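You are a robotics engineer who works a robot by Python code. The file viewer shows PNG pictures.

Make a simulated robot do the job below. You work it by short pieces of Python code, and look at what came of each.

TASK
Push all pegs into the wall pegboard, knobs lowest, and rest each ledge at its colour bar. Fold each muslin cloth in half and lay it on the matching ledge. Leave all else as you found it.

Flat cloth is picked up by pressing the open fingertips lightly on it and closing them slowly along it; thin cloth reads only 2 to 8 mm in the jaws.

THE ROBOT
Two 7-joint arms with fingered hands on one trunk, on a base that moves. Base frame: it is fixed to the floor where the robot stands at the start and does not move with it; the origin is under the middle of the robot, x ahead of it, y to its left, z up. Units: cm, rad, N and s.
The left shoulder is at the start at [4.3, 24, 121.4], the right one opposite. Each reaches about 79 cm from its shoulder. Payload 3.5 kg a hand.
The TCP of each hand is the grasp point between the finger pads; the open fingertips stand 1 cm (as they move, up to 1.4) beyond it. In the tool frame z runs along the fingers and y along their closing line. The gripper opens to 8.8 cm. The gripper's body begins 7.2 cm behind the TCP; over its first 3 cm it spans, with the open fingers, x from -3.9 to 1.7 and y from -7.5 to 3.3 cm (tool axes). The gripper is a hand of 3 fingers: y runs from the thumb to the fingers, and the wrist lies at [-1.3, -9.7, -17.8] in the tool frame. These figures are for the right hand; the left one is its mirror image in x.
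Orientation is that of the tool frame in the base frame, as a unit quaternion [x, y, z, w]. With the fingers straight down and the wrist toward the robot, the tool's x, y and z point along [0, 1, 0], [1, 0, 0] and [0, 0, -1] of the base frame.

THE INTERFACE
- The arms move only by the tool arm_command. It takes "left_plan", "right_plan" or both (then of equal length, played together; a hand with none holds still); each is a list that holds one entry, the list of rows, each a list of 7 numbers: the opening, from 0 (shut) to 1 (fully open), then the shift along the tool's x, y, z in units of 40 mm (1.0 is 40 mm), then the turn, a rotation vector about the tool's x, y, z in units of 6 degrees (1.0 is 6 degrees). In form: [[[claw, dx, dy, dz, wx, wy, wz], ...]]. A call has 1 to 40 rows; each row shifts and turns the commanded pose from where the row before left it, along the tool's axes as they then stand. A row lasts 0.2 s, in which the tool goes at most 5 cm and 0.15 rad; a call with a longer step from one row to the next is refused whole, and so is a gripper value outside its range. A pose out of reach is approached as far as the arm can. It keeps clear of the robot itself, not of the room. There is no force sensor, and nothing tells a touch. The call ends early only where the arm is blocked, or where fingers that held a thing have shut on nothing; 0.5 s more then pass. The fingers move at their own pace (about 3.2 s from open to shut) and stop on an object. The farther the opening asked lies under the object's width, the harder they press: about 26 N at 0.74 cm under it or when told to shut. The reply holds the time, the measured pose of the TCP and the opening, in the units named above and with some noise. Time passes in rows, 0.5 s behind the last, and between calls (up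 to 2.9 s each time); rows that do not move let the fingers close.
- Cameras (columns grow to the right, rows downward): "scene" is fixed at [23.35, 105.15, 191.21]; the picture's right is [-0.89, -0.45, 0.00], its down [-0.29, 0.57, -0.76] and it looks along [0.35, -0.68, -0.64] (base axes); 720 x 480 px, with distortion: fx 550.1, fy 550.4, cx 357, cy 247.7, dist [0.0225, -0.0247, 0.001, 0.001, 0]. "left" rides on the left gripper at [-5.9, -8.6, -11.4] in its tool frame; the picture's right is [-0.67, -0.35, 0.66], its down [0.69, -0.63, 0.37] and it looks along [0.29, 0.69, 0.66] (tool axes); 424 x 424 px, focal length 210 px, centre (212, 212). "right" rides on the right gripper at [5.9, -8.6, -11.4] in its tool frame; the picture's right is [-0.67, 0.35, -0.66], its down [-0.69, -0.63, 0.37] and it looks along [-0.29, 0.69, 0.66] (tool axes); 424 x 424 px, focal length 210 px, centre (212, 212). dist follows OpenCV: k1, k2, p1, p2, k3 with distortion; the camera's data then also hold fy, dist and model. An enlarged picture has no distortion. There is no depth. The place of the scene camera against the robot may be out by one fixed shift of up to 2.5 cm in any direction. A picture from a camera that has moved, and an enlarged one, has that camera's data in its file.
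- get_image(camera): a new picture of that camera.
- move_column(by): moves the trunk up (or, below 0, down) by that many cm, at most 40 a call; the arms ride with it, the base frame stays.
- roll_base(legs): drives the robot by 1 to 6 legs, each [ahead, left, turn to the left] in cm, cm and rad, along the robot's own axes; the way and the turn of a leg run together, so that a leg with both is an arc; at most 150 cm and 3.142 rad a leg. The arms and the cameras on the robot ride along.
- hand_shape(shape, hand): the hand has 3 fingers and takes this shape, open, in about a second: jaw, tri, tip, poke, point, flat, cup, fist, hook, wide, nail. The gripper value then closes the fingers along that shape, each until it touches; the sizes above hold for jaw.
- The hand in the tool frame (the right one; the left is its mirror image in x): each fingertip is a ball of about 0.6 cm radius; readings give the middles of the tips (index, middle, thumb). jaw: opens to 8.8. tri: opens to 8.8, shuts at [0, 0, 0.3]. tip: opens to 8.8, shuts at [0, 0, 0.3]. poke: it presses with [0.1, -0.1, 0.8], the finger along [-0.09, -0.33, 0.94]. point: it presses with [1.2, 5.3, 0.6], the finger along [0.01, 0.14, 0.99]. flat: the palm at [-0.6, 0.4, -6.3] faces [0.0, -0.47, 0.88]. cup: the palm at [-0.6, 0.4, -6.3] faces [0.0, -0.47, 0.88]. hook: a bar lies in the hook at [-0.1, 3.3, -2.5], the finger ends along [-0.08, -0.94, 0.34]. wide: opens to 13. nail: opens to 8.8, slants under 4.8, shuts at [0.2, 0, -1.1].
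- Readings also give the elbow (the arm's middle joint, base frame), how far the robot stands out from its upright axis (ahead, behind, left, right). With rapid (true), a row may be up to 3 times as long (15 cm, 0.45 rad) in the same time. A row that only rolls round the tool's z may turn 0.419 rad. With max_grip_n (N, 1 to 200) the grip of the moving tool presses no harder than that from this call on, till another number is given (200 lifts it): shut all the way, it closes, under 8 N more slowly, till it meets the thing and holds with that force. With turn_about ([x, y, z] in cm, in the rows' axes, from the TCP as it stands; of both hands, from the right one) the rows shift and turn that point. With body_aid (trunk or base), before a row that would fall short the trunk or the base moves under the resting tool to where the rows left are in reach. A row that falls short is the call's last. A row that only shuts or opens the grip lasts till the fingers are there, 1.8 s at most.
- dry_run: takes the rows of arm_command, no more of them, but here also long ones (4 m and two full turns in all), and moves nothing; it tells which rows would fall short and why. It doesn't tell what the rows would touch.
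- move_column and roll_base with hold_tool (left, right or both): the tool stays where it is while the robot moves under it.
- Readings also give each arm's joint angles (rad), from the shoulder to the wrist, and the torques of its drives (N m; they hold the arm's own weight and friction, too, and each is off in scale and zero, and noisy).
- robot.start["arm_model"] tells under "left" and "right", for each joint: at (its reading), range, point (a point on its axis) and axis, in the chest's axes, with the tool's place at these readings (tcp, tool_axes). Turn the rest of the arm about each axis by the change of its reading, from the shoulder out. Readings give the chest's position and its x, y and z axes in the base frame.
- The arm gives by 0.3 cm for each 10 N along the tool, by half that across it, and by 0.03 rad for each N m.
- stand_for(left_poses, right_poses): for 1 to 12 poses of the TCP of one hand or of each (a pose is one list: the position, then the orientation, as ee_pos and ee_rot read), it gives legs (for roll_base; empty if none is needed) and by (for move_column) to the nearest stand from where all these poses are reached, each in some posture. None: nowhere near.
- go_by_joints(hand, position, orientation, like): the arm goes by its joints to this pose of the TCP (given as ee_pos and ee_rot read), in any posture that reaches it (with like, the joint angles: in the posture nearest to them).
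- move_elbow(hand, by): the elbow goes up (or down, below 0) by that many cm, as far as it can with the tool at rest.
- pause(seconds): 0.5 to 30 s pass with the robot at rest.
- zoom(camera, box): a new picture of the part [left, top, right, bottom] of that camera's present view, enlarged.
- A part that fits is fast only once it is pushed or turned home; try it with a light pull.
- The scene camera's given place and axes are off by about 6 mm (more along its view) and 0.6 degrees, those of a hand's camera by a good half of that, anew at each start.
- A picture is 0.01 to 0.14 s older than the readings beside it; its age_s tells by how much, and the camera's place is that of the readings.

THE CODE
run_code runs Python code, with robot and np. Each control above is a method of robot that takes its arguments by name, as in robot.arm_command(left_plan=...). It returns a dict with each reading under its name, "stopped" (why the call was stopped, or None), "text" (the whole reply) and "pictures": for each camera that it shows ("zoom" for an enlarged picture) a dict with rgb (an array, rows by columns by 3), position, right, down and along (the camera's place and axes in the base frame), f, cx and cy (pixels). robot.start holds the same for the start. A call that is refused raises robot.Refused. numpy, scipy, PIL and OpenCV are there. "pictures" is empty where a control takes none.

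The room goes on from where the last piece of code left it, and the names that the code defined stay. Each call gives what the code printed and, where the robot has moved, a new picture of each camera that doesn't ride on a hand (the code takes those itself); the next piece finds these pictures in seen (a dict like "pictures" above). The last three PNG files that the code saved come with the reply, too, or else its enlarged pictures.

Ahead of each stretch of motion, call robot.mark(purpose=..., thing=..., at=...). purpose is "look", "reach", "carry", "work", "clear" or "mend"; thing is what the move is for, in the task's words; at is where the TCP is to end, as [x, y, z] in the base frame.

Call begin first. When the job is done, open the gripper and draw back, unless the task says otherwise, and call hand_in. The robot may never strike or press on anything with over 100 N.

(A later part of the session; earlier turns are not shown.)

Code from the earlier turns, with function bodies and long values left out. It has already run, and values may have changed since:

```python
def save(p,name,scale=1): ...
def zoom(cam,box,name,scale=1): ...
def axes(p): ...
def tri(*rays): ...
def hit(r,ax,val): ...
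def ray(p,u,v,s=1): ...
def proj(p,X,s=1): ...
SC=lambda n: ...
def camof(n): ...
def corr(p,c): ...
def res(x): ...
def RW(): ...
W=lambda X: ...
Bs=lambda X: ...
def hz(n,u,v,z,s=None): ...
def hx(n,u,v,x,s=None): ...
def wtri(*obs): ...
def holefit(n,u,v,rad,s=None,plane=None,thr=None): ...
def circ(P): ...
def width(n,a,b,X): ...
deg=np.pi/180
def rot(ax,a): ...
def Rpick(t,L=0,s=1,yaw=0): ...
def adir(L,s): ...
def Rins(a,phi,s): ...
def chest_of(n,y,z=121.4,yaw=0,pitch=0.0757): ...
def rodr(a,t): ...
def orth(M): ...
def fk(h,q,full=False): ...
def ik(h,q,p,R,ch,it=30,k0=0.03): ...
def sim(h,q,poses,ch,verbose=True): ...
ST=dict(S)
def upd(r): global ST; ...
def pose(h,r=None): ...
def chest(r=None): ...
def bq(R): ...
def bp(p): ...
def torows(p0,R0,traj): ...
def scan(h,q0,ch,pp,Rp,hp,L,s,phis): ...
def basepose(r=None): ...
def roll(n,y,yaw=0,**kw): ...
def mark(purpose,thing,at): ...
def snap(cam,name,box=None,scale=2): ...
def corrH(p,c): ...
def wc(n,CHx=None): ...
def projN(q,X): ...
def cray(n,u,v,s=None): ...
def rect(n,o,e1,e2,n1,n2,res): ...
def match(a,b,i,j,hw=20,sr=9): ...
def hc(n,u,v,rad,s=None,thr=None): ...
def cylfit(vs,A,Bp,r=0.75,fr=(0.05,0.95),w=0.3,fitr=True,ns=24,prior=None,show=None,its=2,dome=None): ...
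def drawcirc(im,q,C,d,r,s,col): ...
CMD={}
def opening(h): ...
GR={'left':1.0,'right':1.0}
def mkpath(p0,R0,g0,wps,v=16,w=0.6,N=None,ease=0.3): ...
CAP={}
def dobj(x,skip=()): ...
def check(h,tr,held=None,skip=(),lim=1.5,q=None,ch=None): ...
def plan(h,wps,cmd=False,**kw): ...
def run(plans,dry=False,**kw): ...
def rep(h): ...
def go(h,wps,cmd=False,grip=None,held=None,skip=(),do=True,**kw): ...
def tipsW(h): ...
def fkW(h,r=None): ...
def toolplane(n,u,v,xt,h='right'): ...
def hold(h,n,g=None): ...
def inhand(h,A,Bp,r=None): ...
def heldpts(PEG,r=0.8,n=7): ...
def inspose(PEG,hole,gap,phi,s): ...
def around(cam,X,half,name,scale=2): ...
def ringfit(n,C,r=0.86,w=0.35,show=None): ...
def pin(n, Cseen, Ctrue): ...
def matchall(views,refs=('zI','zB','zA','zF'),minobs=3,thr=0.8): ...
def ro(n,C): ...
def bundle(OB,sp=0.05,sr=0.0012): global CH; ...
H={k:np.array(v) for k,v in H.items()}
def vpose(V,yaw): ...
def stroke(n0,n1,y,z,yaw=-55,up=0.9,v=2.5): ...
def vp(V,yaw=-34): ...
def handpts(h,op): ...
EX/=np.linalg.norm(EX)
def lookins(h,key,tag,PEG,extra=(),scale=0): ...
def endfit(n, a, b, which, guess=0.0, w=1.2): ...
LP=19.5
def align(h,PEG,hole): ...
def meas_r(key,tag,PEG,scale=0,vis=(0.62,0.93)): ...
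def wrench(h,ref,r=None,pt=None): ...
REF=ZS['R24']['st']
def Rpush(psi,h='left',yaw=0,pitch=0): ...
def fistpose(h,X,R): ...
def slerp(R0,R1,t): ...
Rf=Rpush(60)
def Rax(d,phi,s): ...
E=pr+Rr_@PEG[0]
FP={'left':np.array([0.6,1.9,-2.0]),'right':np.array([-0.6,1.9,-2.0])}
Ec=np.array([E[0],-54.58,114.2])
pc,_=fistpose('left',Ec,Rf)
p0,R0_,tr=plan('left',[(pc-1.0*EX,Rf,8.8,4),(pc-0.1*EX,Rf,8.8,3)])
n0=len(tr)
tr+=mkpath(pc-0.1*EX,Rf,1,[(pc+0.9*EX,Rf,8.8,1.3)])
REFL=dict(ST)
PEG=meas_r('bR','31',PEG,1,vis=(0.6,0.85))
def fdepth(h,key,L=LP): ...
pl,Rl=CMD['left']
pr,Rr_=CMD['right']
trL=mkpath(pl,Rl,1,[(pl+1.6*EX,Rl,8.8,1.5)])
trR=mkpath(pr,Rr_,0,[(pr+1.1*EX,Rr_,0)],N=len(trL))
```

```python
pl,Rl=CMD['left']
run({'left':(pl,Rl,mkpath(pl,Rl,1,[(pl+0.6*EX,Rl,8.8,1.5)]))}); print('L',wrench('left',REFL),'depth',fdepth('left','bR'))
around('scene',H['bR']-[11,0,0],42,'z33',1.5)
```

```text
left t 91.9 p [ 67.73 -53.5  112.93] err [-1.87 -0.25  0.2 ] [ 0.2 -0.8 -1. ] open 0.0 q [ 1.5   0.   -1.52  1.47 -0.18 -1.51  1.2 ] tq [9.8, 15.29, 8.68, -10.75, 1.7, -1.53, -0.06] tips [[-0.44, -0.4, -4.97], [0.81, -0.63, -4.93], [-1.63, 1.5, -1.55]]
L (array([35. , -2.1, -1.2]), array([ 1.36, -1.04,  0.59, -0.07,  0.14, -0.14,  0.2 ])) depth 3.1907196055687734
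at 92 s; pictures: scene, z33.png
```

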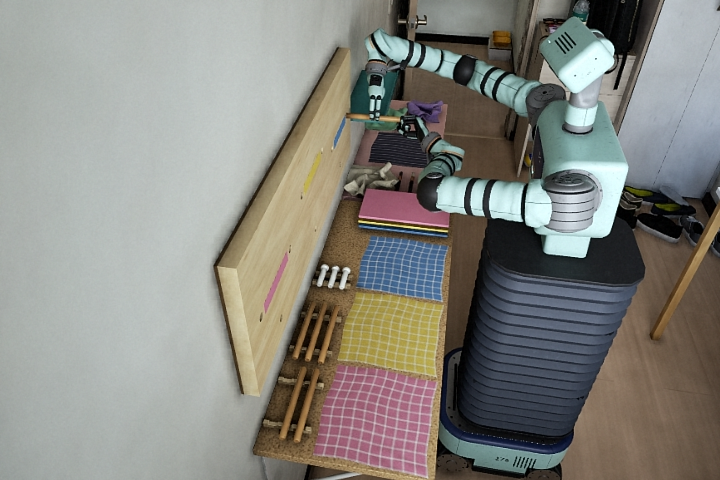

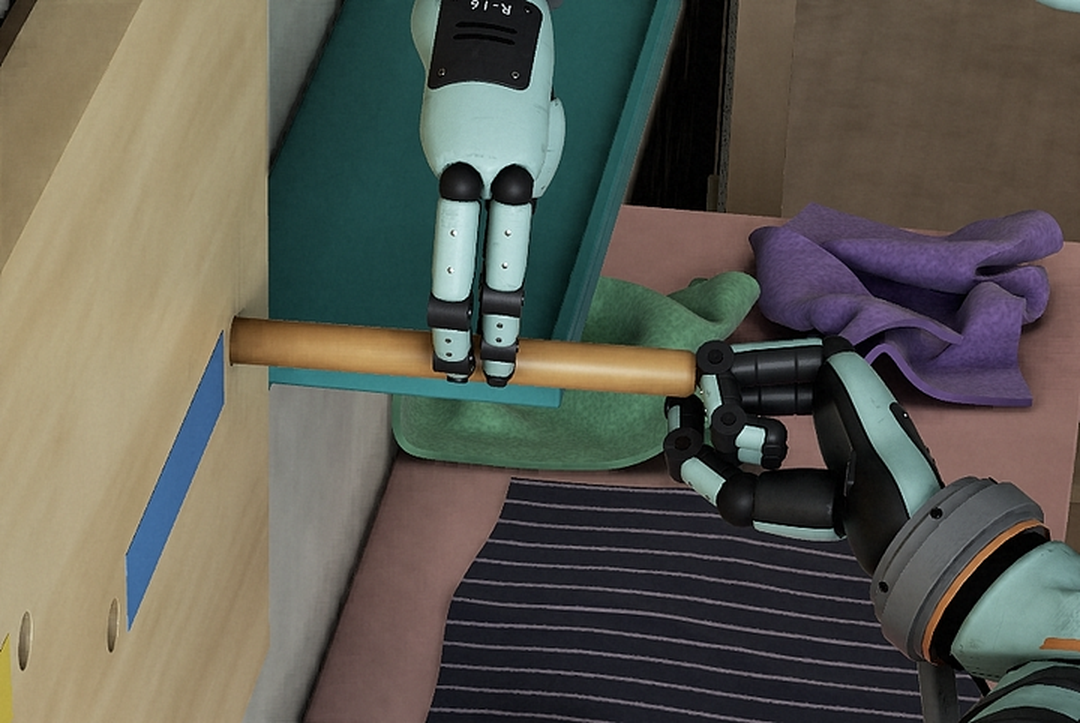

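```python
CAP['bR']=(H['bR']-16.3*EX,H['bR'],0.8)
pl,Rl=CMD['left']; pr,Rr_=CMD['right']
trL=mkpath(pl,Rl,1,[(pl-3.2*EX,Rl,8.8,5),((60,-46,110),slerp(Rl,Rpick(15,18,1),0.12),8.8,12)],ease=0.2)
trR=[(pr,Rr_,0.)]*4+[(pr-0.3*EX,Rr_,0.),(pr-0.55*EX,Rr_,0.)]
mark('work','peg',pr-0.55*EX)
run({'left':(pl,Rl,trL),'right':(pr,Rr_,trR)}); print(wrench('right',REF))
n1,n2=lookins('right','bR','34',PEG,scale=1)
a,b,_=cylfit([(n1,(0.03,0.25)),(n1,(0.5,0.75)),(n2+'_f',(0.03,0.28)),(n2,(0.6,0.78))],H['bR']-16.3*EX,H['bR']+3.2*EX,r=0.8,w=0.3,fitr=False,its=3); print('rear end',a[0]-endfit(n1,a,b,0))
```

```text
left t 94.2 p [ 59.91 -45.9  110.01] err [-0.09  0.1   0.01] [ 0.2  0.1 -0.2] open 0.0 q [ 1.19  0.05 -1.46  1.88 -0.12 -1.93  1.12] tq [9.14, -1.15, 5.36, 2.42, -0.52, -0.29, -0.02] tips [[-0.44, -0.4, -4.97], [0.84, -0.62, -4.81], [-1.63, 1.5, -1.55]]
right t 94.2 p [ 72.78 -54.61 114.76] err [ 0.1  -0.01  0.27] [0.2 0.1 0.1] open 0.7 q [ 1.29  1.12 -0.76  1.3   2.7  -1.91 -0.42] tq [10.81, 4.97, 2.95, 0.35, -0.24, -0.22, 0.07] tips [[0.55, 0.74, 0.34], [-0.86, 1.01, 0.27], [0.07, -0.62, 0.21]]
(array([-0.6, -0.5, -5.3]), array([ 1.44, -0.51, -0.39, -0.1 , -0.03, -0.03,  0.05]))
cyl [ 65.699 -54.768 113.943] [ 85.201 -54.532 114.026] r 0.768 n 154 inl 119 med 0.008
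rear end 65.6961929366452
at 94 s; pictures: scene, z34.png, R34.png
```

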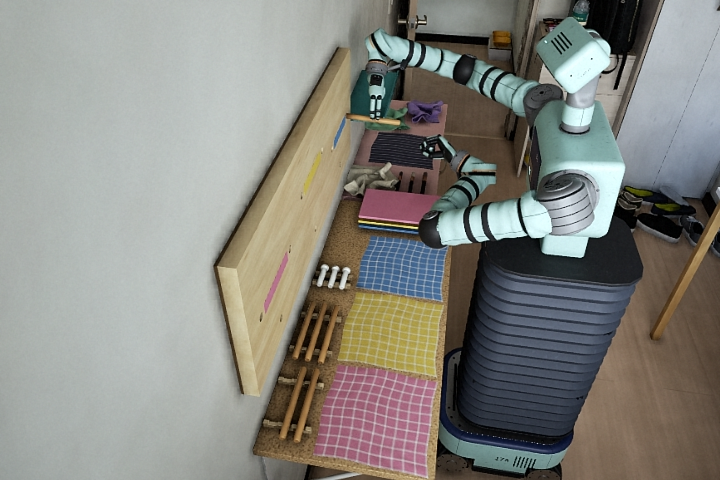

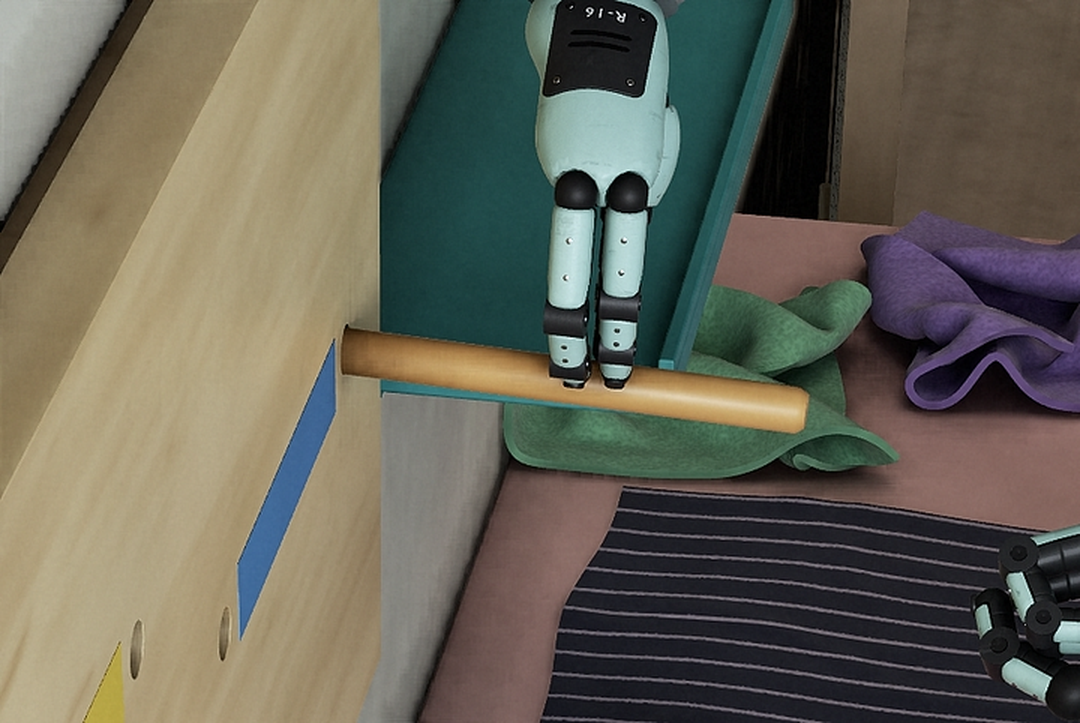

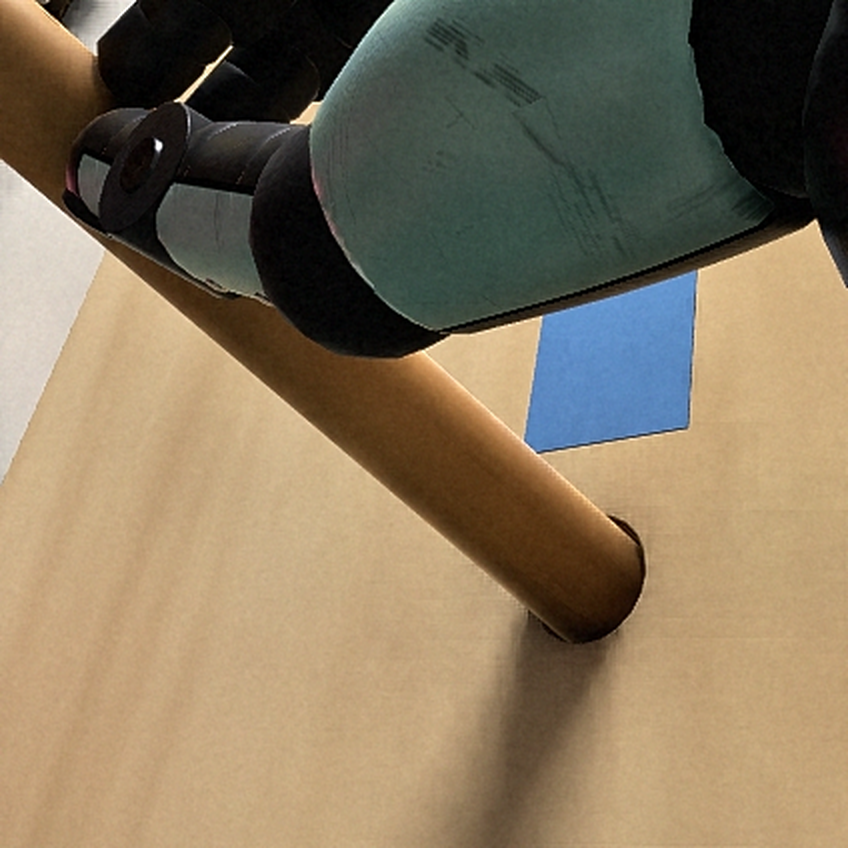

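```python
SHAPE={'left':'fist','right':'jaw'}
_hp=handpts
def handpts(h,op,shape=None):
    if (shape or SHAPE[h])!='fist': return _hp(h,op)
    m=1 if h=='right' else -1
    L=[('wrist',(-1.3,-9.7,-17.8),6),('flange',(-1.3,-5.0,-12.2),4.0),('palm',(-0.6,-1,-8.5),2.0),('mcp',(0.8,2.6,-7),0.9),('mcp',(-1.4,2.8,-6.5),0.85),('cam',(6.1,-9.4,-12.5),2.3),
       ('thb',(1.5,-2.6,-6),1.6),('th2',(1.6,-2.2,-3.8),1.0),('thip',(1.35,-0.2,-1.85),0.75),('thumb',(1.63,1.5,-1.55),0.55),('ipip',(0.35,2.07,-2.65),0.65),('mpip',(-1.1,2.07,-2.65),0.65),('dip',(-1.0,-0.3,-3.3),0.65),('dip',(0.4,-0.3,-3.3),0.65)]
    return [(n,np.array([m*c[0],c[1],c[2]]),r) for n,c,r in L]
def body(h,tr,held=None):
    q=np.array(ST[h+'_joint angles']); ch=chest(); out=[]; op=opening(h)
    for p,R,g in tr:
        if held is None: op+=np.clip(g*8.8-op,-0.55,0.55)
        q,e,er,el=ik(h,q,p,R,ch,it=6); pts=[(n,p+R@c,r) for n,c,r in handpts(h,op)]; wr=pts[0][1]
        pts+=[('fore',wr+(el-wr)*t,5.2) for t in(0.25,0.5,0.75,1)]
        if held is not None: pts+=[('held',p+R@c,r) for c,r in held]
        out.append(pts)
    return out
def check2(plans,held={},skip=(),lim=2.0):
    n=max(len(pl[2]) for pl in plans.values()); B_={}
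    for h in('left','right'):
        if h in plans: tr=plans[h][2]; check(h,tr,held.get(h),skip,lim=1.0); tr=tr+[tr[-1]]*(n-len(tr))
        else: tr=[(*pose(h),GR[h])]*n
        B_[h]=body(h,tr,held.get(h))
    worst={}
    for i in range(n):
        for n1,x1,r1 in B_['left'][i]:
            for n2,x2,r2 in B_['right'][i]:
                dd=np.linalg.norm(x1-x2)-r1-r2
                if dd<lim and dd<worst.get((n1,n2),(9,))[0]: worst[(n1,n2)]=(round(float(dd),1),i)
    print('arms:',dict(sorted(worst.items(),key=lambda kv:kv[1])[:6]))
def both(plans,held={},skip=(),do=True,**kw):
    check2(plans,held,skip); r=run(plans,dry=True)
    if do and 'every row' in r['text']: return run(plans,**kw)
def shape(h,s):
    upd(robot.hand_shape(shape=s,hand=h)); SHAPE[h]=s; GR[h]=1.0; print(h,s,ST[h+'_opening'],ST[h+'_fingertips'])
KN=[np.array([n_,-20.6,80.0]) for n_ in(76.38,79.68,82.98)]
for n0 in(76.4,79.7,83.0): cylfit(['zI','rE','r1a','l1a'],(n0,-22.8,80.05),(n0,-16.35,80.05),r=0.8,fr=(0.1,0.9),w=0.2,fitr=False)
print('tip',wtri(('rE',203,340),('zI',554,434)),'head',wtri(('r1a',266,303),('rE',575,668)),'rail',wtri(('rE',276,535),('zI',637,395))[0],wtri(('rE',407,642),('zI',654,338))[0])
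GRIPZ=0.12
def pickpose(C,t,L): R=Rpick(t,L,1); return C-R@np.array([0,0,GRIPZ]),R
def upv(t): return np.array([-np.sin(t*deg),0,np.cos(t*deg)])
Pk,Rk=pickpose(KN[0],15,18)
mark('reach','first knob',Pk)
shape('left','jaw')
pl0,Rl0=pose('left'); pr,Rr_=pose('right')
plL=plan('left',[((63,-30,98),slerp(Rl0,Rk,0.65),2.4),(Pk+upv(15)*6,Rk,2.4),(Pk+upv(15)*2.5,Rk,2.4,6)])
RfR=Rpush(60,'right'); ps,_=fistpose('right',H['kR']-14*EX,RfR)
trR=[(pr,Rr_,3/8.8)]*3+mkpath(pr,Rr_,3/8.8,[(pr+[-0.5,0,4],Rr_,3,8),((61,-53,116.5),slerp(Rr_,RfR,0.35),3),((60,-47,106),slerp(Rr_,RfR,0.85),3),(ps,RfR,3)],v=13)
plR=(pr,Rr_,trR)
both({'left':plL,'right':plR},do=False)
```

```text
cyl [ 76.285 -22.8    79.956] [ 76.301 -16.35   79.974] r 0.801 n 192 inl 173 med 0.011
cyl [ 79.585 -22.8    79.963] [ 79.599 -16.35   80.003] r 0.799 n 170 inl 148 med 0.010
cyl [ 82.885 -22.8    79.976] [ 82.905 -16.35   79.983] r 0.797 n 186 inl 174 med 0.008
tip (array([ 76.26 , -16.111,  80.003]), [0.0, 0.0]) head (array([ 75.97 , -23.975,  80.222]), [0.12, 0.12]) rail [ 74.019 -18.698  79.527] [ 73.954 -21.361  79.606]
left jaw 8.1 [[-0.57, 4.67, 0.35], [0.85, 4.27, 0.43], [-0.26, -4.71, 0.15]]
left rows 18 ikerr 0.00 step 0.11 q [ 0.7   0.26 -0.89  1.41  0.19 -1.61  1.48] elb [44. -2. 98.] near: {}
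right rows 25 ikerr 3.75 step 0.24 q [ 0.12  0.66 -0.44  2.01  0.89  0.22 -1.54] elb [ 28. -71.  97.] near: {('thumb', 'bR'): (-0.03, 0), ('idx', 'bR'): (-0.04, 0), ('mid', 'bR'): (-0.04, 0)}
arms: {}
dry: ['right hand would fall short: row 20, 21, 22, 23, 24, 25 (row 20: joint 1, 2 at its end (1 is at the shoulder); short by 1.2 cm and 0.07 rad; another posture of the arm reaches the last pose; with body_aid the robot looks for a place from which the rows are in reach)', 'left fingertips at the last pose, as now bent (base frame): [[83.2, 3.3, 83.4], [82.7, 4.6, 83.7], [73.8, 0.9, 81.1]]', 'right fingertips at the last pose, as now bent (base frame): [[80.3, -22.6, 101.4], [80.5, -23.1, 102.7], [80.6, -24.0, 101.1]]']
at 95 s; pictures: scene
```

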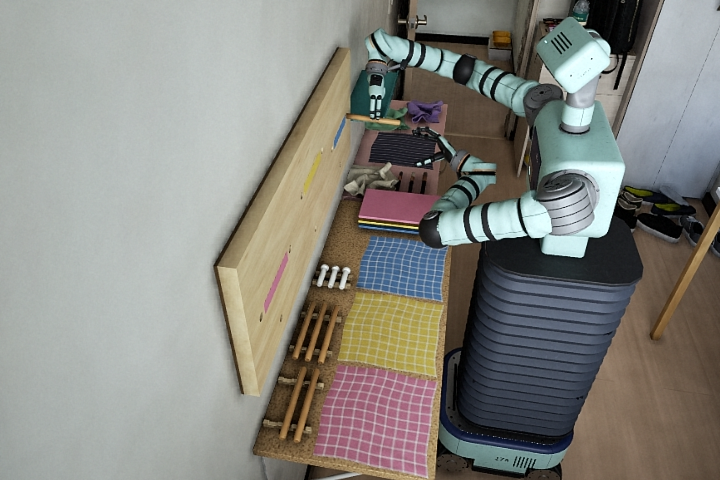

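```python
KN=[np.array([n_,-20.4,79.97]) for n_ in(76.29,79.59,82.9)]
qr=np.array(ST['right_joint angles']); ch=chest()
for psi in(90,120,150,180,210):
    R=Rpush(psi,'right'); print('psi',psi)
    L_=[('up',pr+[-0.5,0,4],Rr_),('mid',(60,-50,113),slerp(Rr_,R,0.7))]
    q=sim('right',qr,L_,ch,False)
    sim('right',q,[(k,*fistpose('right',H[k]-off*EX,R)) for k,off in(('kR',14),('kR',4),('kM',14),('kM',4),('bL',25),('bL',15),('yR',25),('yL',25),('yL',15))],ch)
```

```text
psi 90
kR       [ 0.16  0.77 -0.38  2.15  0.54 -0.29 -1.2 ] err 0.00 step 0.26 elbow [ 30. -73.  99.]
kR       [ 0.49  0.8  -0.54  1.78  0.62 -0.14 -1.22] err 0.00 step 0.13 elbow [ 39. -73. 102.]
kM       [ 0.34 -0.26 -0.64  1.68 -0.17 -0.54 -1.2 ] err 0.00 step 0.13 elbow [ 33. -43.  94.]
kM       [ 0.69 -0.19 -0.5   1.31 -0.14 -0.38 -1.09] err 0.00 step 0.14 elbow [ 42. -44.  98.]
bL       [ 0.19  0.36 -0.49  2.51  0.44 -1.18 -0.94] err 10.57 step 0.20 elbow [ 31. -62.  93.]
bL       [ 0.43  0.39 -0.37  2.34  0.57 -1.01 -1.  ] err 3.30 step 0.11 elbow [ 38. -63.  96.]
yR       [ 0.56 -0.06 -0.73  2.47  0.26 -1.6  -0.76] err 0.00 step 0.13 elbow [ 40. -48.  95.]
yL       [ 0.98 -0.34 -0.95  1.77 -0.06 -1.48 -0.33] err 0.00 step 0.14 elbow [ 44. -38. 104.]
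yL       [ 1.21 -0.16 -0.87  1.54  0.04 -1.22 -0.25] err 0.00 step 0.10 elbow [ 50. -41. 109.]
psi 120
kR       [ 0.32  0.88 -0.44  2.27  0.64 -0.82 -1.25] err 0.00 step 0.25 elbow [ 34. -75. 102.]
kR       [ 0.6   0.85 -0.57  1.89  0.77 -0.66 -1.4 ] err 0.00 step 0.13 elbow [ 41. -73. 105.]
kM       [ 0.71 -0.05 -0.85  1.73  0.09 -1.23 -0.98] err 0.00 step 0.12 elbow [ 43. -47.  98.]
kM       [ 0.96  0.01 -0.79  1.36  0.18 -0.95 -1.  ] err 0.00 step 0.14 elbow [ 49. -47. 103.]
bL       [ 0.51  0.33 -0.5   2.51  0.84 -1.99 -0.88] err 11.01 step 0.20 elbow [ 40. -60.  96.]
bL       [ 0.64  0.39 -0.38  2.36  0.84 -1.63 -1.1 ] err 4.42 step 0.13 elbow [ 44. -61.  99.]
yR       [ 0.89 -0.07 -0.67  2.41  0.81 -2.35 -0.62] err 0.00 step 0.15 elbow [ 47. -46. 102.]
yL       [ 1.39 -0.25 -0.92  1.69  0.62 -1.96 -0.33] err 0.00 step 0.14 elbow [ 50. -37. 113.]
yL       [ 1.54 -0.07 -0.95  1.46  0.64 -1.55 -0.44] err 0.00 step 0.14 elbow [ 53. -40. 118.]
psi 150
kR       [ 0.59  0.93 -0.64  2.33  0.76 -1.4  -1.23] err 0.00 step 0.25 elbow [ 40. -75. 106.]
kR       [ 0.78  0.85 -0.68  1.94  0.82 -1.18 -1.45] err 0.00 step 0.14 elbow [ 45. -72. 108.]
kM       [ 1.04 -0.03 -0.99  1.62  0.51 -1.76 -0.93] err 0.00 step 0.11 elbow [ 49. -45. 105.]
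kM       [ 1.25  0.02 -0.99  1.24  0.54 -1.36 -1.08] err 0.00 step 0.15 elbow [ 52. -45. 110.]
bL       [ 0.97  0.45 -0.71  2.51  1.63 -2.85 -0.2 ] err 5.17 step 0.45 elbow [ 51. -60. 106.]
bL       [ 0.89  0.41 -0.52  2.3   1.11 -2.21 -1.01] err 0.21 step 0.43 elbow [ 49. -60. 104.]
yR       [ 1.56  0.33 -0.93  2.27  1.75 -2.66  0.06] err 0.00 step 0.28 elbow [ 56. -51. 122.]
yL       [ 1.85 -0.17 -1.03  1.46  1.29 -2.14 -0.33] err 0.00 step 0.17 elbow [ 50. -35. 125.]
yL       [ 1.86 -0.1  -1.07  1.2   1.13 -1.73 -0.68] err 0.00 step 0.14 elbow [ 52. -37. 126.]
psi 180
kR       [ 0.9   0.89 -0.94  2.31  0.95 -1.96 -1.15] err 0.00 step 0.24 elbow [ 47. -72. 110.]
kR       [ 1.02  0.83 -0.95  1.92  0.87 -1.62 -1.43] err 0.00 step 0.14 elbow [ 49. -69. 112.]
kM       [ 1.31 -0.11 -1.12  1.37  0.89 -2.13 -0.95] err 0.00 step 0.13 elbow [ 51. -41. 111.]
kM       [ 1.5  -0.11 -1.18  0.94  0.84 -1.61 -1.24] err 0.00 step 0.18 elbow [ 52. -39. 116.]
bL       [ 1.73  0.67 -1.28  2.49  1.97 -2.57 -0.04] err 0.00 step 0.28 elbow [ 55. -59. 129.]
bL       [ 1.39  0.65 -1.01  2.2   1.54 -2.42 -0.7 ] err 0.00 step 0.22 elbow [ 55. -62. 119.]
yR       [ 2.03  0.38 -1.25  2.07  2.04 -2.41 -0.18] err 0.00 step 0.17 elbow [ 54. -48. 135.]
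yL       [ 2.16 -0.26 -1.16  1.09  1.71 -2.2  -0.64] err 0.00 step 0.22 elbow [ 46. -31. 131.]
yL       [ 2.12 -0.29 -1.19  0.73  1.48 -1.84 -1.09] err 0.00 step 0.16 elbow [ 46. -30. 130.]
psi 210
kR       [ 1.26  0.8  -1.36  2.2   1.28 -2.45 -0.92] err 0.00 step 0.28 elbow [ 52. -67. 116.]
kR       [ 1.33  0.76 -1.36  1.83  1.02 -1.96 -1.35] err 0.00 step 0.18 elbow [ 53. -65. 118.]
kM       [ 1.6  -0.25 -1.37  1.02  1.29 -2.28 -1.06] err 0.00 step 0.18 elbow [ 50. -35. 117.]
kM       [ 1.73 -0.4  -1.45  0.04  1.08 -1.47 -1.76] err 15.12 step 0.59 elbow [ 47. -31. 119.]
bL       [ 2.97  0.19  0.56  0.03  2.69 -2.16 -3.  ] err 137.77 step 1.14 elbow [ 29. -42. 153.]
bL       [ 2.97  0.01 -0.48  0.03  1.55 -1.1  -3.  ] err 110.61 step 0.79 elbow [ 29. -35. 149.]
yR       [ 2.97  0.08 -0.47  0.03  1.49 -1.06 -3.  ] err 130.79 step 0.75 elbow [ 29. -36. 150.]
yL       [ 2.97 -0.18  0.05  0.03  1.96 -1.   -3.  ] err 123.29 step 0.67 elbow [ 28. -31. 146.]
yL       [ 2.97  0.82 -0.11  0.03  1.77 -1.81 -3.  ] err 127.50 step 0.53 elbow [ 29. -58. 154.]
at 95 s; pictures: none, as the robot has not moved
```

```python
Pk,Rk=pickpose(KN[0],15,18)
pl0,Rl0=pose('left'); pr,Rr_=pose('right')
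plL=plan('left',[((63,-30,98),slerp(Rl0,Rk,0.65),2.4),(Pk+upv(15)*6,Rk,2.4),(Pk+upv(15)*2.5,Rk,2.4,6)])
RfR=Rpush(140,'right'); ps,_=fistpose('right',H['kR']-14*EX,RfR)
trR=[(pr,Rr_,3/8.8)]*2+mkpath(pr,Rr_,3/8.8,[(pr+[-0.5,0,3.5],Rr_,3,8),((64,-49,117),slerp(Rr_,RfR,0.3),3),((64,-45.5,108),slerp(Rr_,RfR,0.85),3),(ps,RfR,3)],v=12)
plR=(pr,Rr_,trR)
mark('reach','first knob',Pk+upv(15)*2.5)
r=both({'left':plL,'right':plR},max_grip_n=8)
if r:
    shape('right','fist'); print(tipsW('left'))
    around('left',KN[0],70,'L35'); around('scene',KN[0],40,'z35',1.5); snap('right','R35')
```

```text
left rows 18 ikerr 0.00 step 0.11 q [ 0.7   0.27 -0.89  1.42  0.19 -1.61  1.48] elb [44. -2. 98.] near: {}
right rows 23 ikerr 1.19 step 0.21 q [ 0.47  0.9  -0.54  2.32  0.73 -1.22 -1.27] elb [ 38. -75. 104.] near: {('thumb', 'bR'): (-0.03, 0), ('idx', 'bR'): (-0.04, 0), ('mid', 'bR'): (-0.04, 0)}
arms: {}
dry: ['right hand would fall short: row 19 (row 19: joint 4 at its end (1 is at the shoulder); short by 0.9 cm and 0.07 rad; the last pose is in reach with the trunk moved by -5.0 cm; with body_aid the robot looks for a place from which the rows are in reach)', 'left fingertips at the last pose, as now bent (base frame): [[83.0, 3.5, 83.4], [82.6, 4.8, 83.7], [73.7, 1.1, 81.1]]', 'right fingertips at the last pose, as now bent (base frame): [[80.6, -23.7, 103.0], [80.3, -22.6, 103.8], [80.7, -24.3, 104.4]]']
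at 96 s; pictures: scene
```

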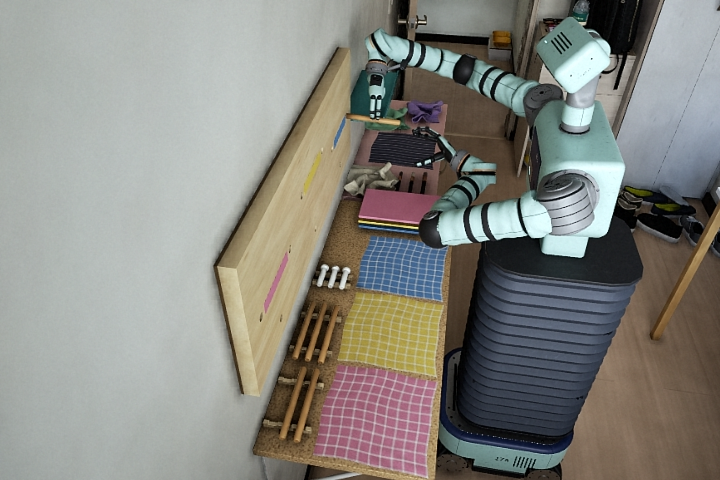

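```python
trR=[(pr,Rr_,3/8.8)]*2+mkpath(pr,Rr_,3/8.8,[(pr+[-0.5,0,3.5],Rr_,3,8),((66,-47.5,116.5),slerp(Rr_,RfR,0.3),3),((68,-44.5,107),slerp(Rr_,RfR,0.85),3),(ps,RfR,3)],v=12)
plR=(pr,Rr_,trR)
r=both({'left':plL,'right':plR},max_grip_n=8)
if r:
    shape('right','fist'); print(tipsW('left'))
    around('left',KN[0],70,'L35'); around('scene',KN[0],40,'z35',1.5); snap('right','R35')
```

```text
left rows 18 ikerr 0.00 step 0.11 q [ 0.7   0.27 -0.89  1.42  0.19 -1.61  1.48] elb [44. -2. 98.] near: {}
right rows 22 ikerr 0.00 step 0.19 q [ 0.49  0.92 -0.55  2.32  0.72 -1.21 -1.25] elb [ 38. -75. 105.] near: {('thumb', 'bR'): (-0.03, 0), ('idx', 'bR'): (-0.04, 0), ('mid', 'bR'): (-0.04, 0)}
arms: {}
dry: ok
left t 103.1 p [ 75.54 -20.4   82.48] err [-0.07  0.03 -0.02] [ 0.1  0.1 -0. ] open 2.37 q [ 0.68  0.26 -0.86  1.44  0.17 -1.61  1.46] tq [10.78, -0.11, 3.25, 4.24, -0.47, -0.09, -0.05] tips [[-0.55, 1.79, 0.31], [0.88, 1.81, 0.29], [-0.02, -1.75, 0.38]]
right t 103.1 p [ 69.98 -46.34 104.05] err [-0.09 -0.05 -0.24] [-0.3 -0.  -0.1] open 2.85 q [ 0.65  1.1  -0.78  2.34  0.62 -1.12 -1.01] tq [8.54, 5.86, 4.17, 1.94, -0.35, 0.09, 0.05] tips [[0.51, 2.07, 0.27], [-0.89, 2.07, 0.34], [-0.07, -2.08, 0.27]]
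right fist 0.0 [[0.49, -0.37, -4.7], [-0.84, -0.7, -4.49], [1.86, 1.78, -1.73]]
[[ 77.395 -20.823  82.491]
 [ 77.297 -19.47   82.944]
 [ 73.95  -20.294  81.674]]
at 105 s; pictures: scene, L35.png, z35.png, R35.png
```

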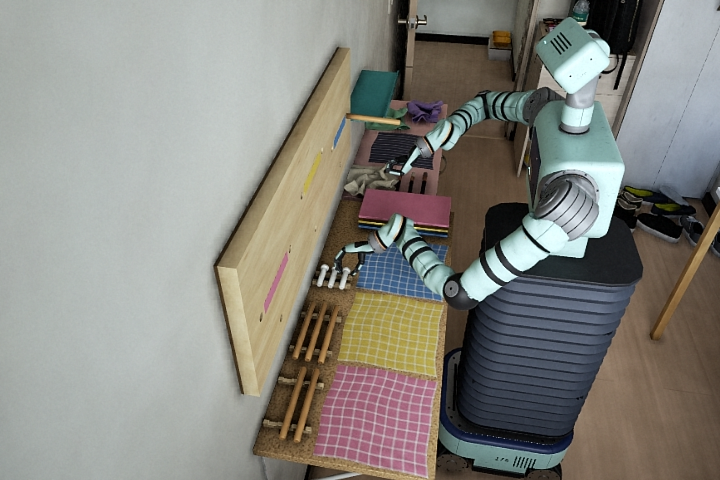

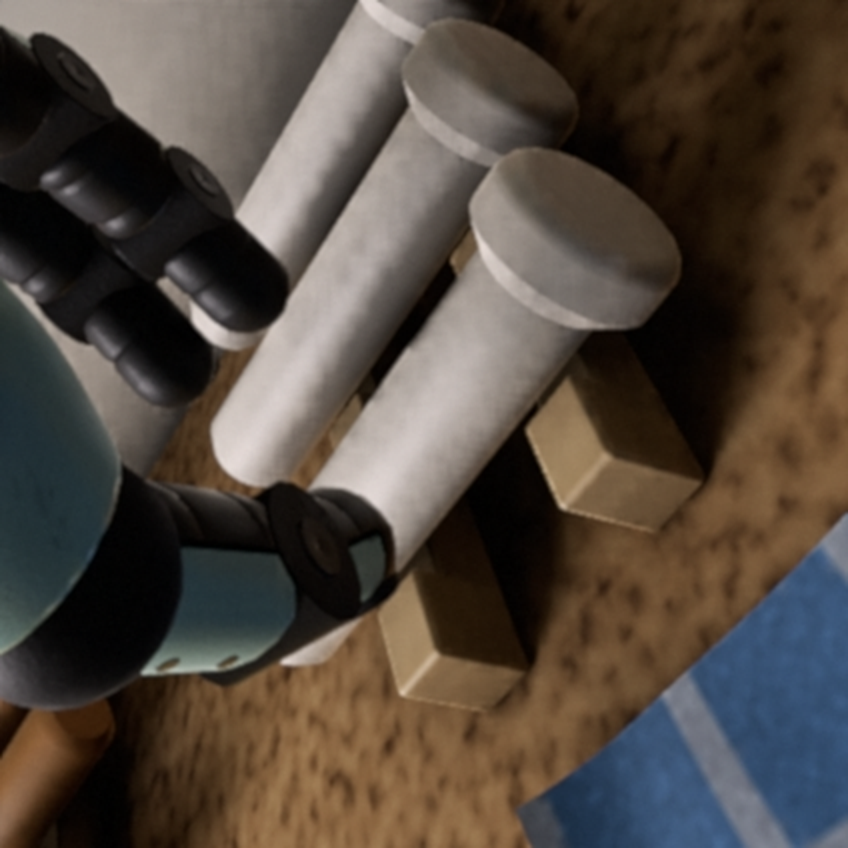

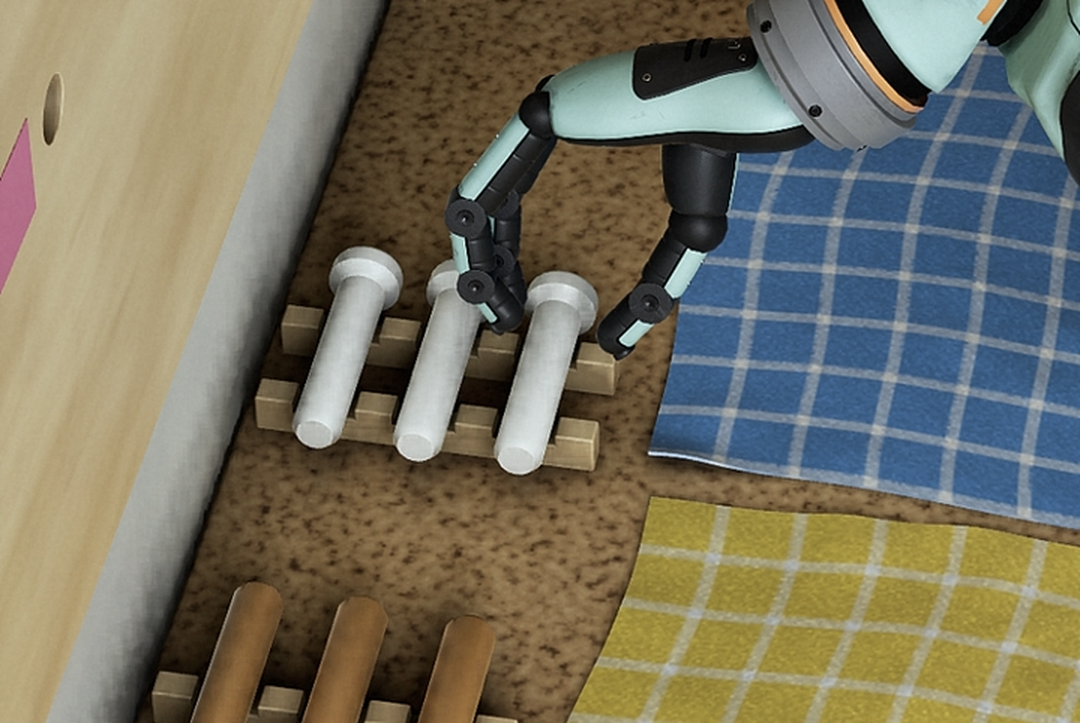

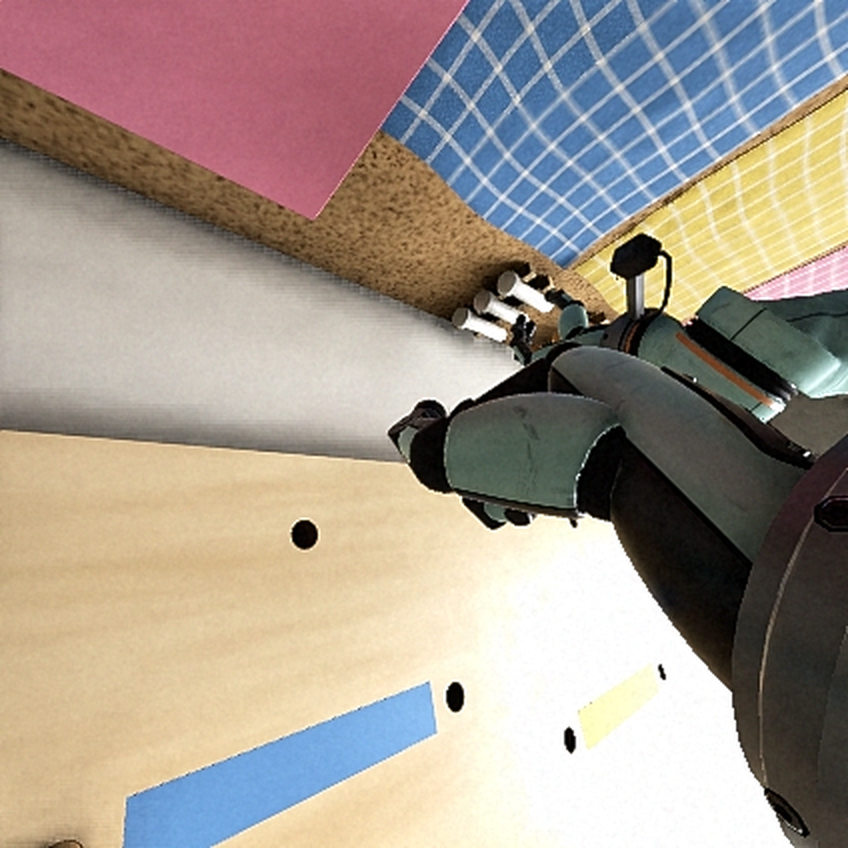

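```python
a,b,_=cylfit([('z35',(0.15,0.9)),('L35',(0.08,0.55))],(76.29,-22.9,79.97),(76.3,-16.15,79.97),r=0.8,w=0.25,fitr=False)
ringfit('R35',H['kR'])
print('rail corners',wtri(('L35',565,510),('z35',616,366)),wtri(('L35',402,693),('z35',597,443)))
def descend_close(h,P,R,op=2.4,v=4,grip=8):
    p0,R0_,tr=plan(h,[(P,R,op,v)]); tr+=[tr[-1]]; tr+=[(P,R,0.)]*2
    run({h:(p0,R0_,tr)},max_grip_n=grip); print(tipsW(h))
mark('reach','first knob',Pk)
descend_close('left',Pk,Rk)
around('left',KN[0],70,'L36'); around('scene',KN[0],40,'z36',1.5)
```

```text
cyl [ 76.293 -22.9    79.905] [ 76.309 -16.15   79.928] r 0.808 n 95 inl 89 med 0.006
ring R35 [ 82.07  -44.411 102.994] r 0.846 72 66
rail corners (array([ 74.06 , -21.509,  79.517]), [0.0, 0.0]) (array([ 74.069, -17.909,  79.507]), [0.06, 0.06])
left t 107.4 p [ 76.24 -20.48  80.09] err [-0.02 -0.04  0.01] [ 0.1  0.1 -0. ] open 1.33 q [ 0.7   0.24 -0.91  1.33  0.14 -1.52  1.49] tq [11.13, -0.09, 3.12, 4.32, -0.42, -0.06, -0.01] tips [[-0.49, 1.28, 0.29], [0.91, 1.23, 0.24], [0.02, -1.27, 0.13]]
[[ 77.588 -20.858  80.006]
 [ 77.417 -19.543  80.46 ]
 [ 75.044 -20.42   79.65 ]]
at 107 s; pictures: scene, L36.png, z36.png
```

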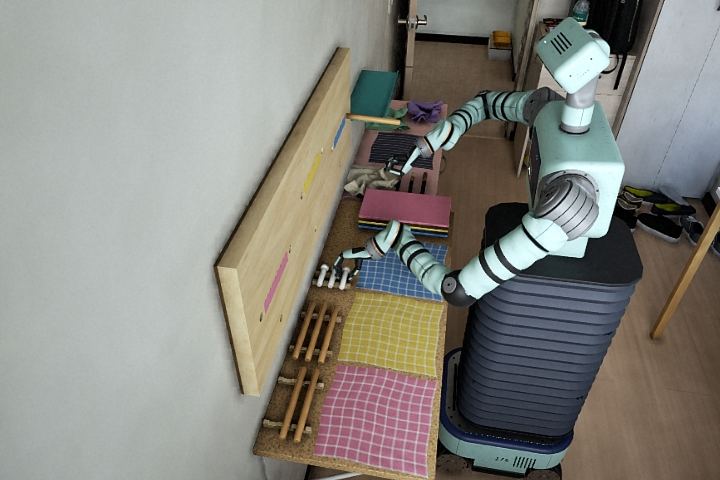

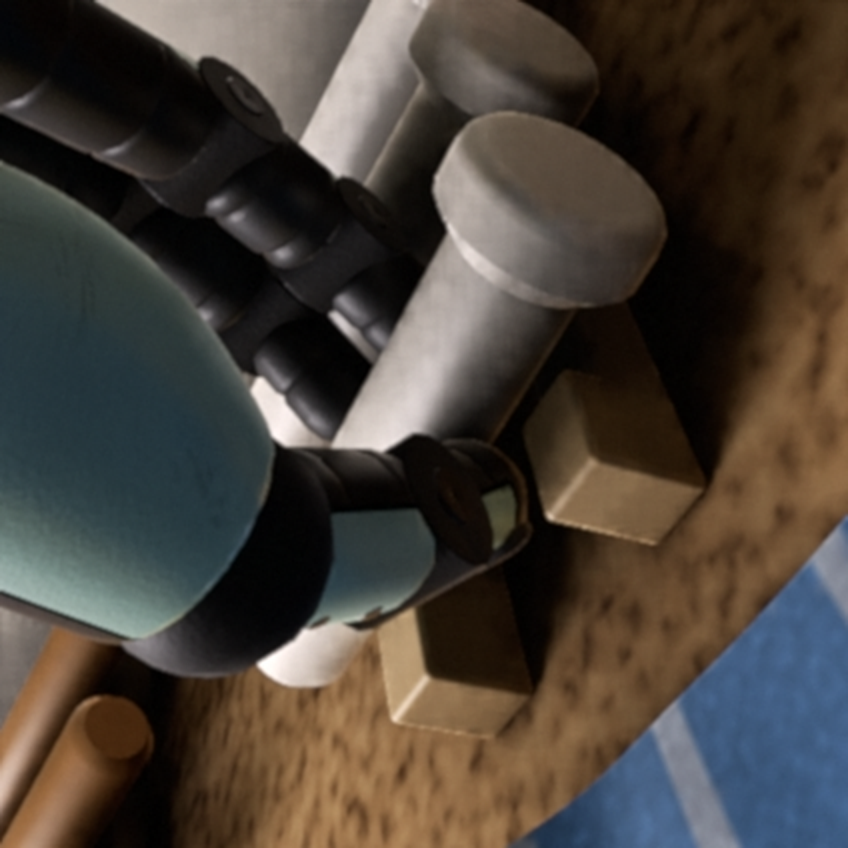

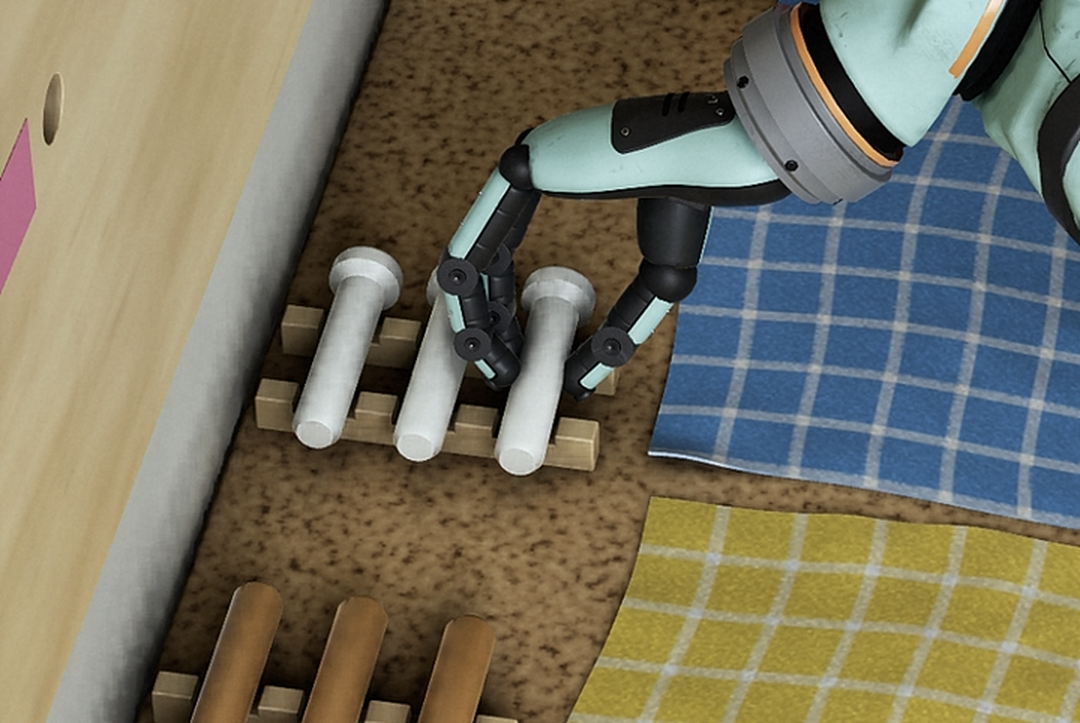

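```python
LK=8.0
a,b,_=cylfit([('z36',(0.15,0.3)),('z36',(0.6,0.92)),('L36',(0.17,0.4)),('L36',(0.88,0.95))],(76.35,-24.1,80.1),(76.3,-16.15,79.95),r=0.8,w=0.2,fitr=False)
PEG=inhand('left',a,b); print(PEG)
def carry(key,PEG,t,gap=0.9,phi=3,mid=None):
    pi_,Ri=inspose(PEG,H[key],gap,phi,1); p0,R0_=pose('left'); back=min(pi_[0]-2,75)
    w=[(p0+upv(t)*2.5+[0,0,0.5],R0_,0,7),((min(p0[0]-2,75),p0[1]+0.12*(pi_[1]-p0[1]),p0[2]+9),slerp(R0_,Ri,0.12),0)]
    w+=mid or [((back-1.5,p0[1]+0.7*(pi_[1]-p0[1]),pi_[2]-5),slerp(R0_,Ri,0.7),0)]
    w+=[(pi_-[1.6,0,0.2],Ri,0),(pi_,Ri,0,4)]
    return plan('left',w),pi_
plL,pi_=carry('kR',PEG,15)
mark('carry','first knob',pi_)
r=both({'left':plL},held={'left':heldpts(PEG,1.0)},max_grip_n=8)
if r:
    around('left',H['kR']-[3,0,0],60,'L37'); around('right',H['kR']-[3.5,0,0],60,'R37'); around('scene',H['kR']-[4,0,0],40,'z37',1.5)
```

```text
cyl [ 76.403 -24.1    80.109] [ 76.277 -16.152  79.874] r 0.805 n 166 inl 163 med 0.006
(array([-3.446,  0.165, -1.102]), array([ 4.048, -0.026,  1.552]))
left rows 21 ikerr 0.00 step 0.23 q [ 1.43  0.15 -0.91  1.    1.62 -1.17 -0.41] elb [ 55. -11. 116.] near: {('held', 'table'): (0.94, 0), ('held', 'board'): (0.2, 20)}
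arms: {}
dry: ok
left t 112.0 p [ 76.92 -44.55 103.39] err [0.09 0.02 0.06] [-0.   0.1  0. ] open 1.37 q [ 1.4   0.14 -0.84  1.02  1.57 -1.22 -0.39] tq [14.9, 2.85, 4.5, 2.82, -0.01, 0.3, 0.02] tips [[-0.53, 1.05, 0.29], [0.95, 1.1, 0.26], [-0.08, -1.28, 0.21]]
at 112 s; pictures: scene, L37.png, R37.png, z37.png
```

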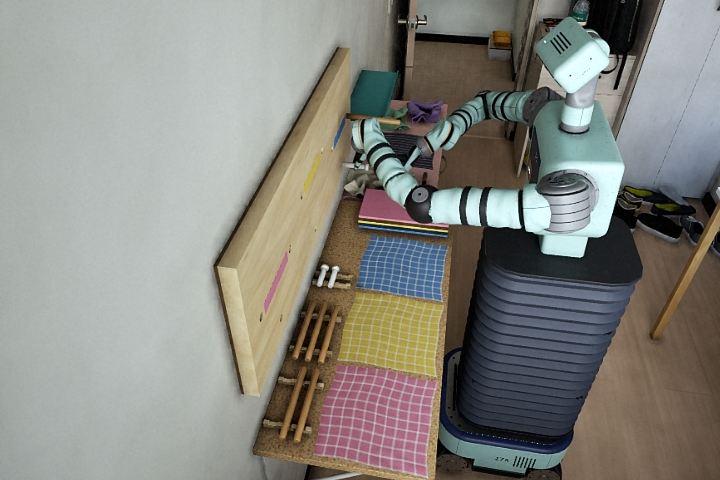

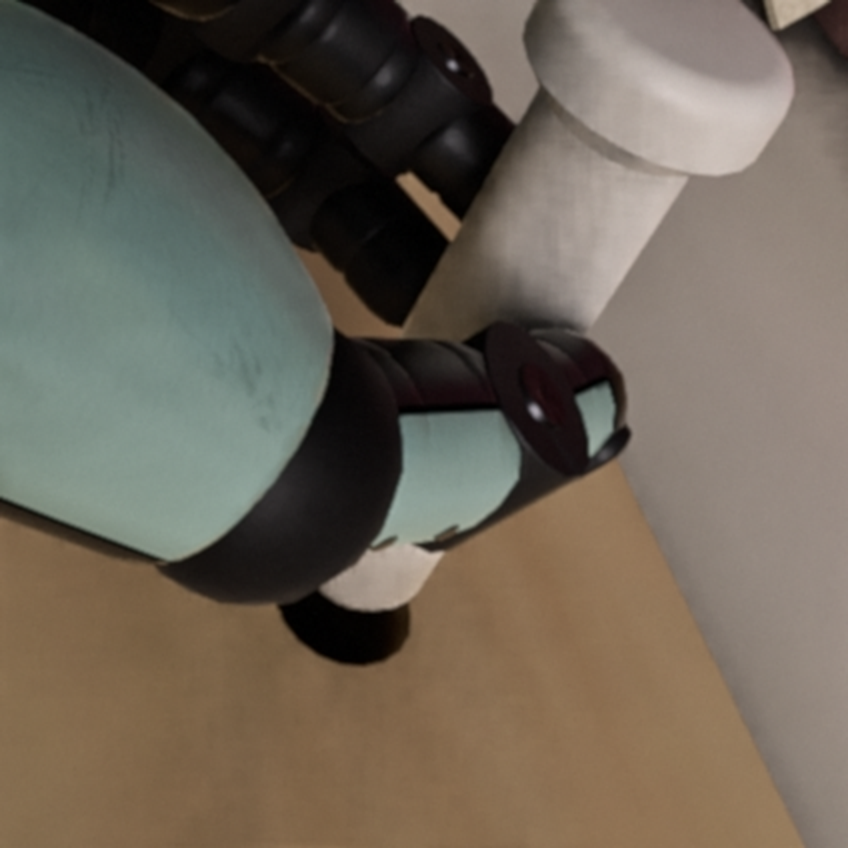

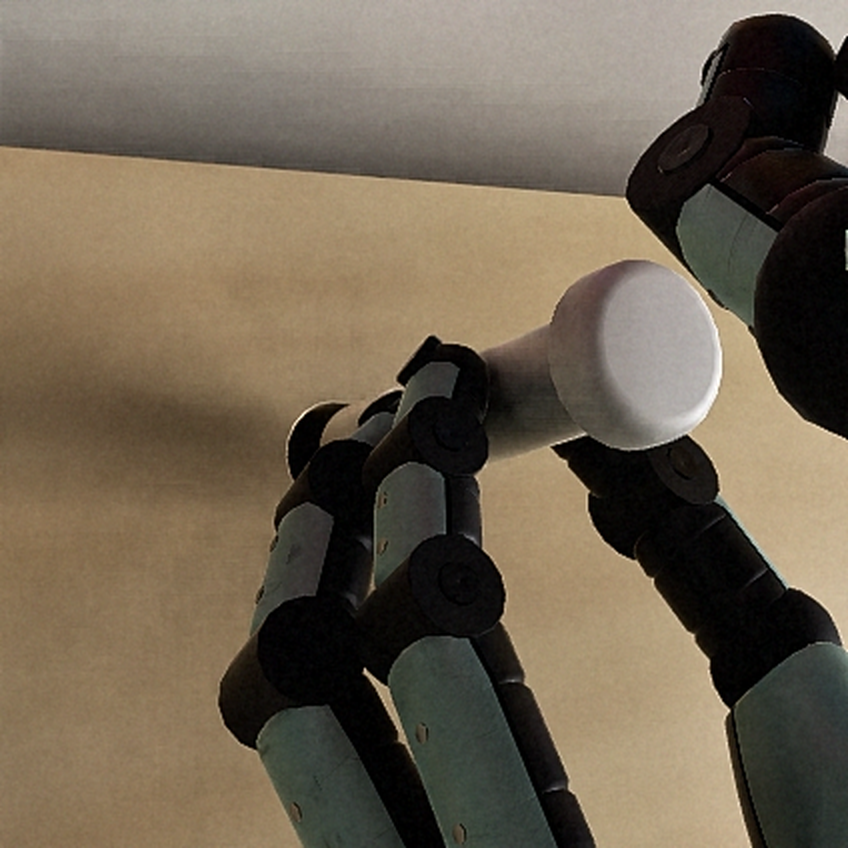

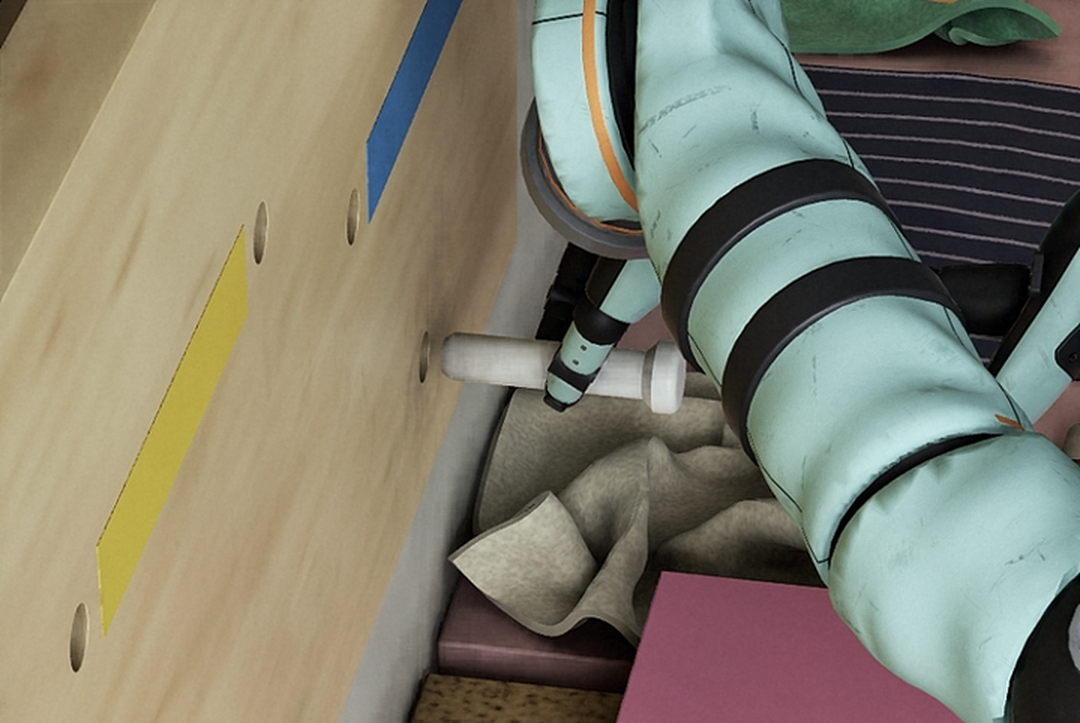

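```python
K=H['kR']
cl,_=ringfit('L37',K); cz,_=ringfit('z37',K,w=0.3); print(hx('z37',424.5,357,K[0])); cr,_=ringfit('R37',K+[0,0.24,-0.23],w=0.2)
def rayto(n,c): o=wc(n)['position']; return o,(c-o)/np.linalg.norm(c-o)
print('hole',tri(rayto('L37',cl),cray('z37',424.5,357),rayto('R35',np.array([82.07,-44.411,102.994]))),tri(rayto('L37',cl),rayto('R35',np.array([82.07,-44.411,102.994]))))
p,R=pose('left')
a,b,_=cylfit([('z37',(0.2,0.3)),('z37',(0.57,0.92)),('L37',(0.2,0.42)),('L37',(0.9,0.95)),('R37',(0.17,0.33))],p+R@PEG[0],p+R@PEG[1],r=0.8,w=0.3,fitr=False,its=3,show='c.png')
print(inhand('left',a,b),endfit('z37',a,b,1,w=0.5), hit(cray('R37',655,352),0,a[0]))
```

```text
ring L37 [ 82.07  -44.622 102.997] r 0.863 36 36
ring z37 [ 82.07  -44.803 103.094] r 0.873 30 21
[ 82.07  -44.885 103.055]
ring R37 [ 82.07  -44.376 103.025] r 0.903 39 37
hole (array([ 81.956, -44.546, 103.107]), [0.04, 0.15, 0.11]) (array([ 81.909, -44.511, 103.055]), [0.04, 0.04])
cyl [ 73.291 -44.619 103.09 ] [ 81.293 -44.096 103.798] r 0.799 n 171 inl 142 med 0.019
(array([-3.525,  0.143, -0.92 ]), array([ 4.253, -0.531,  1.041])) 0.35878684983714104 [ 73.291 -44.381 103.322]
at 112 s; pictures: none, as the robot has not moved
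```

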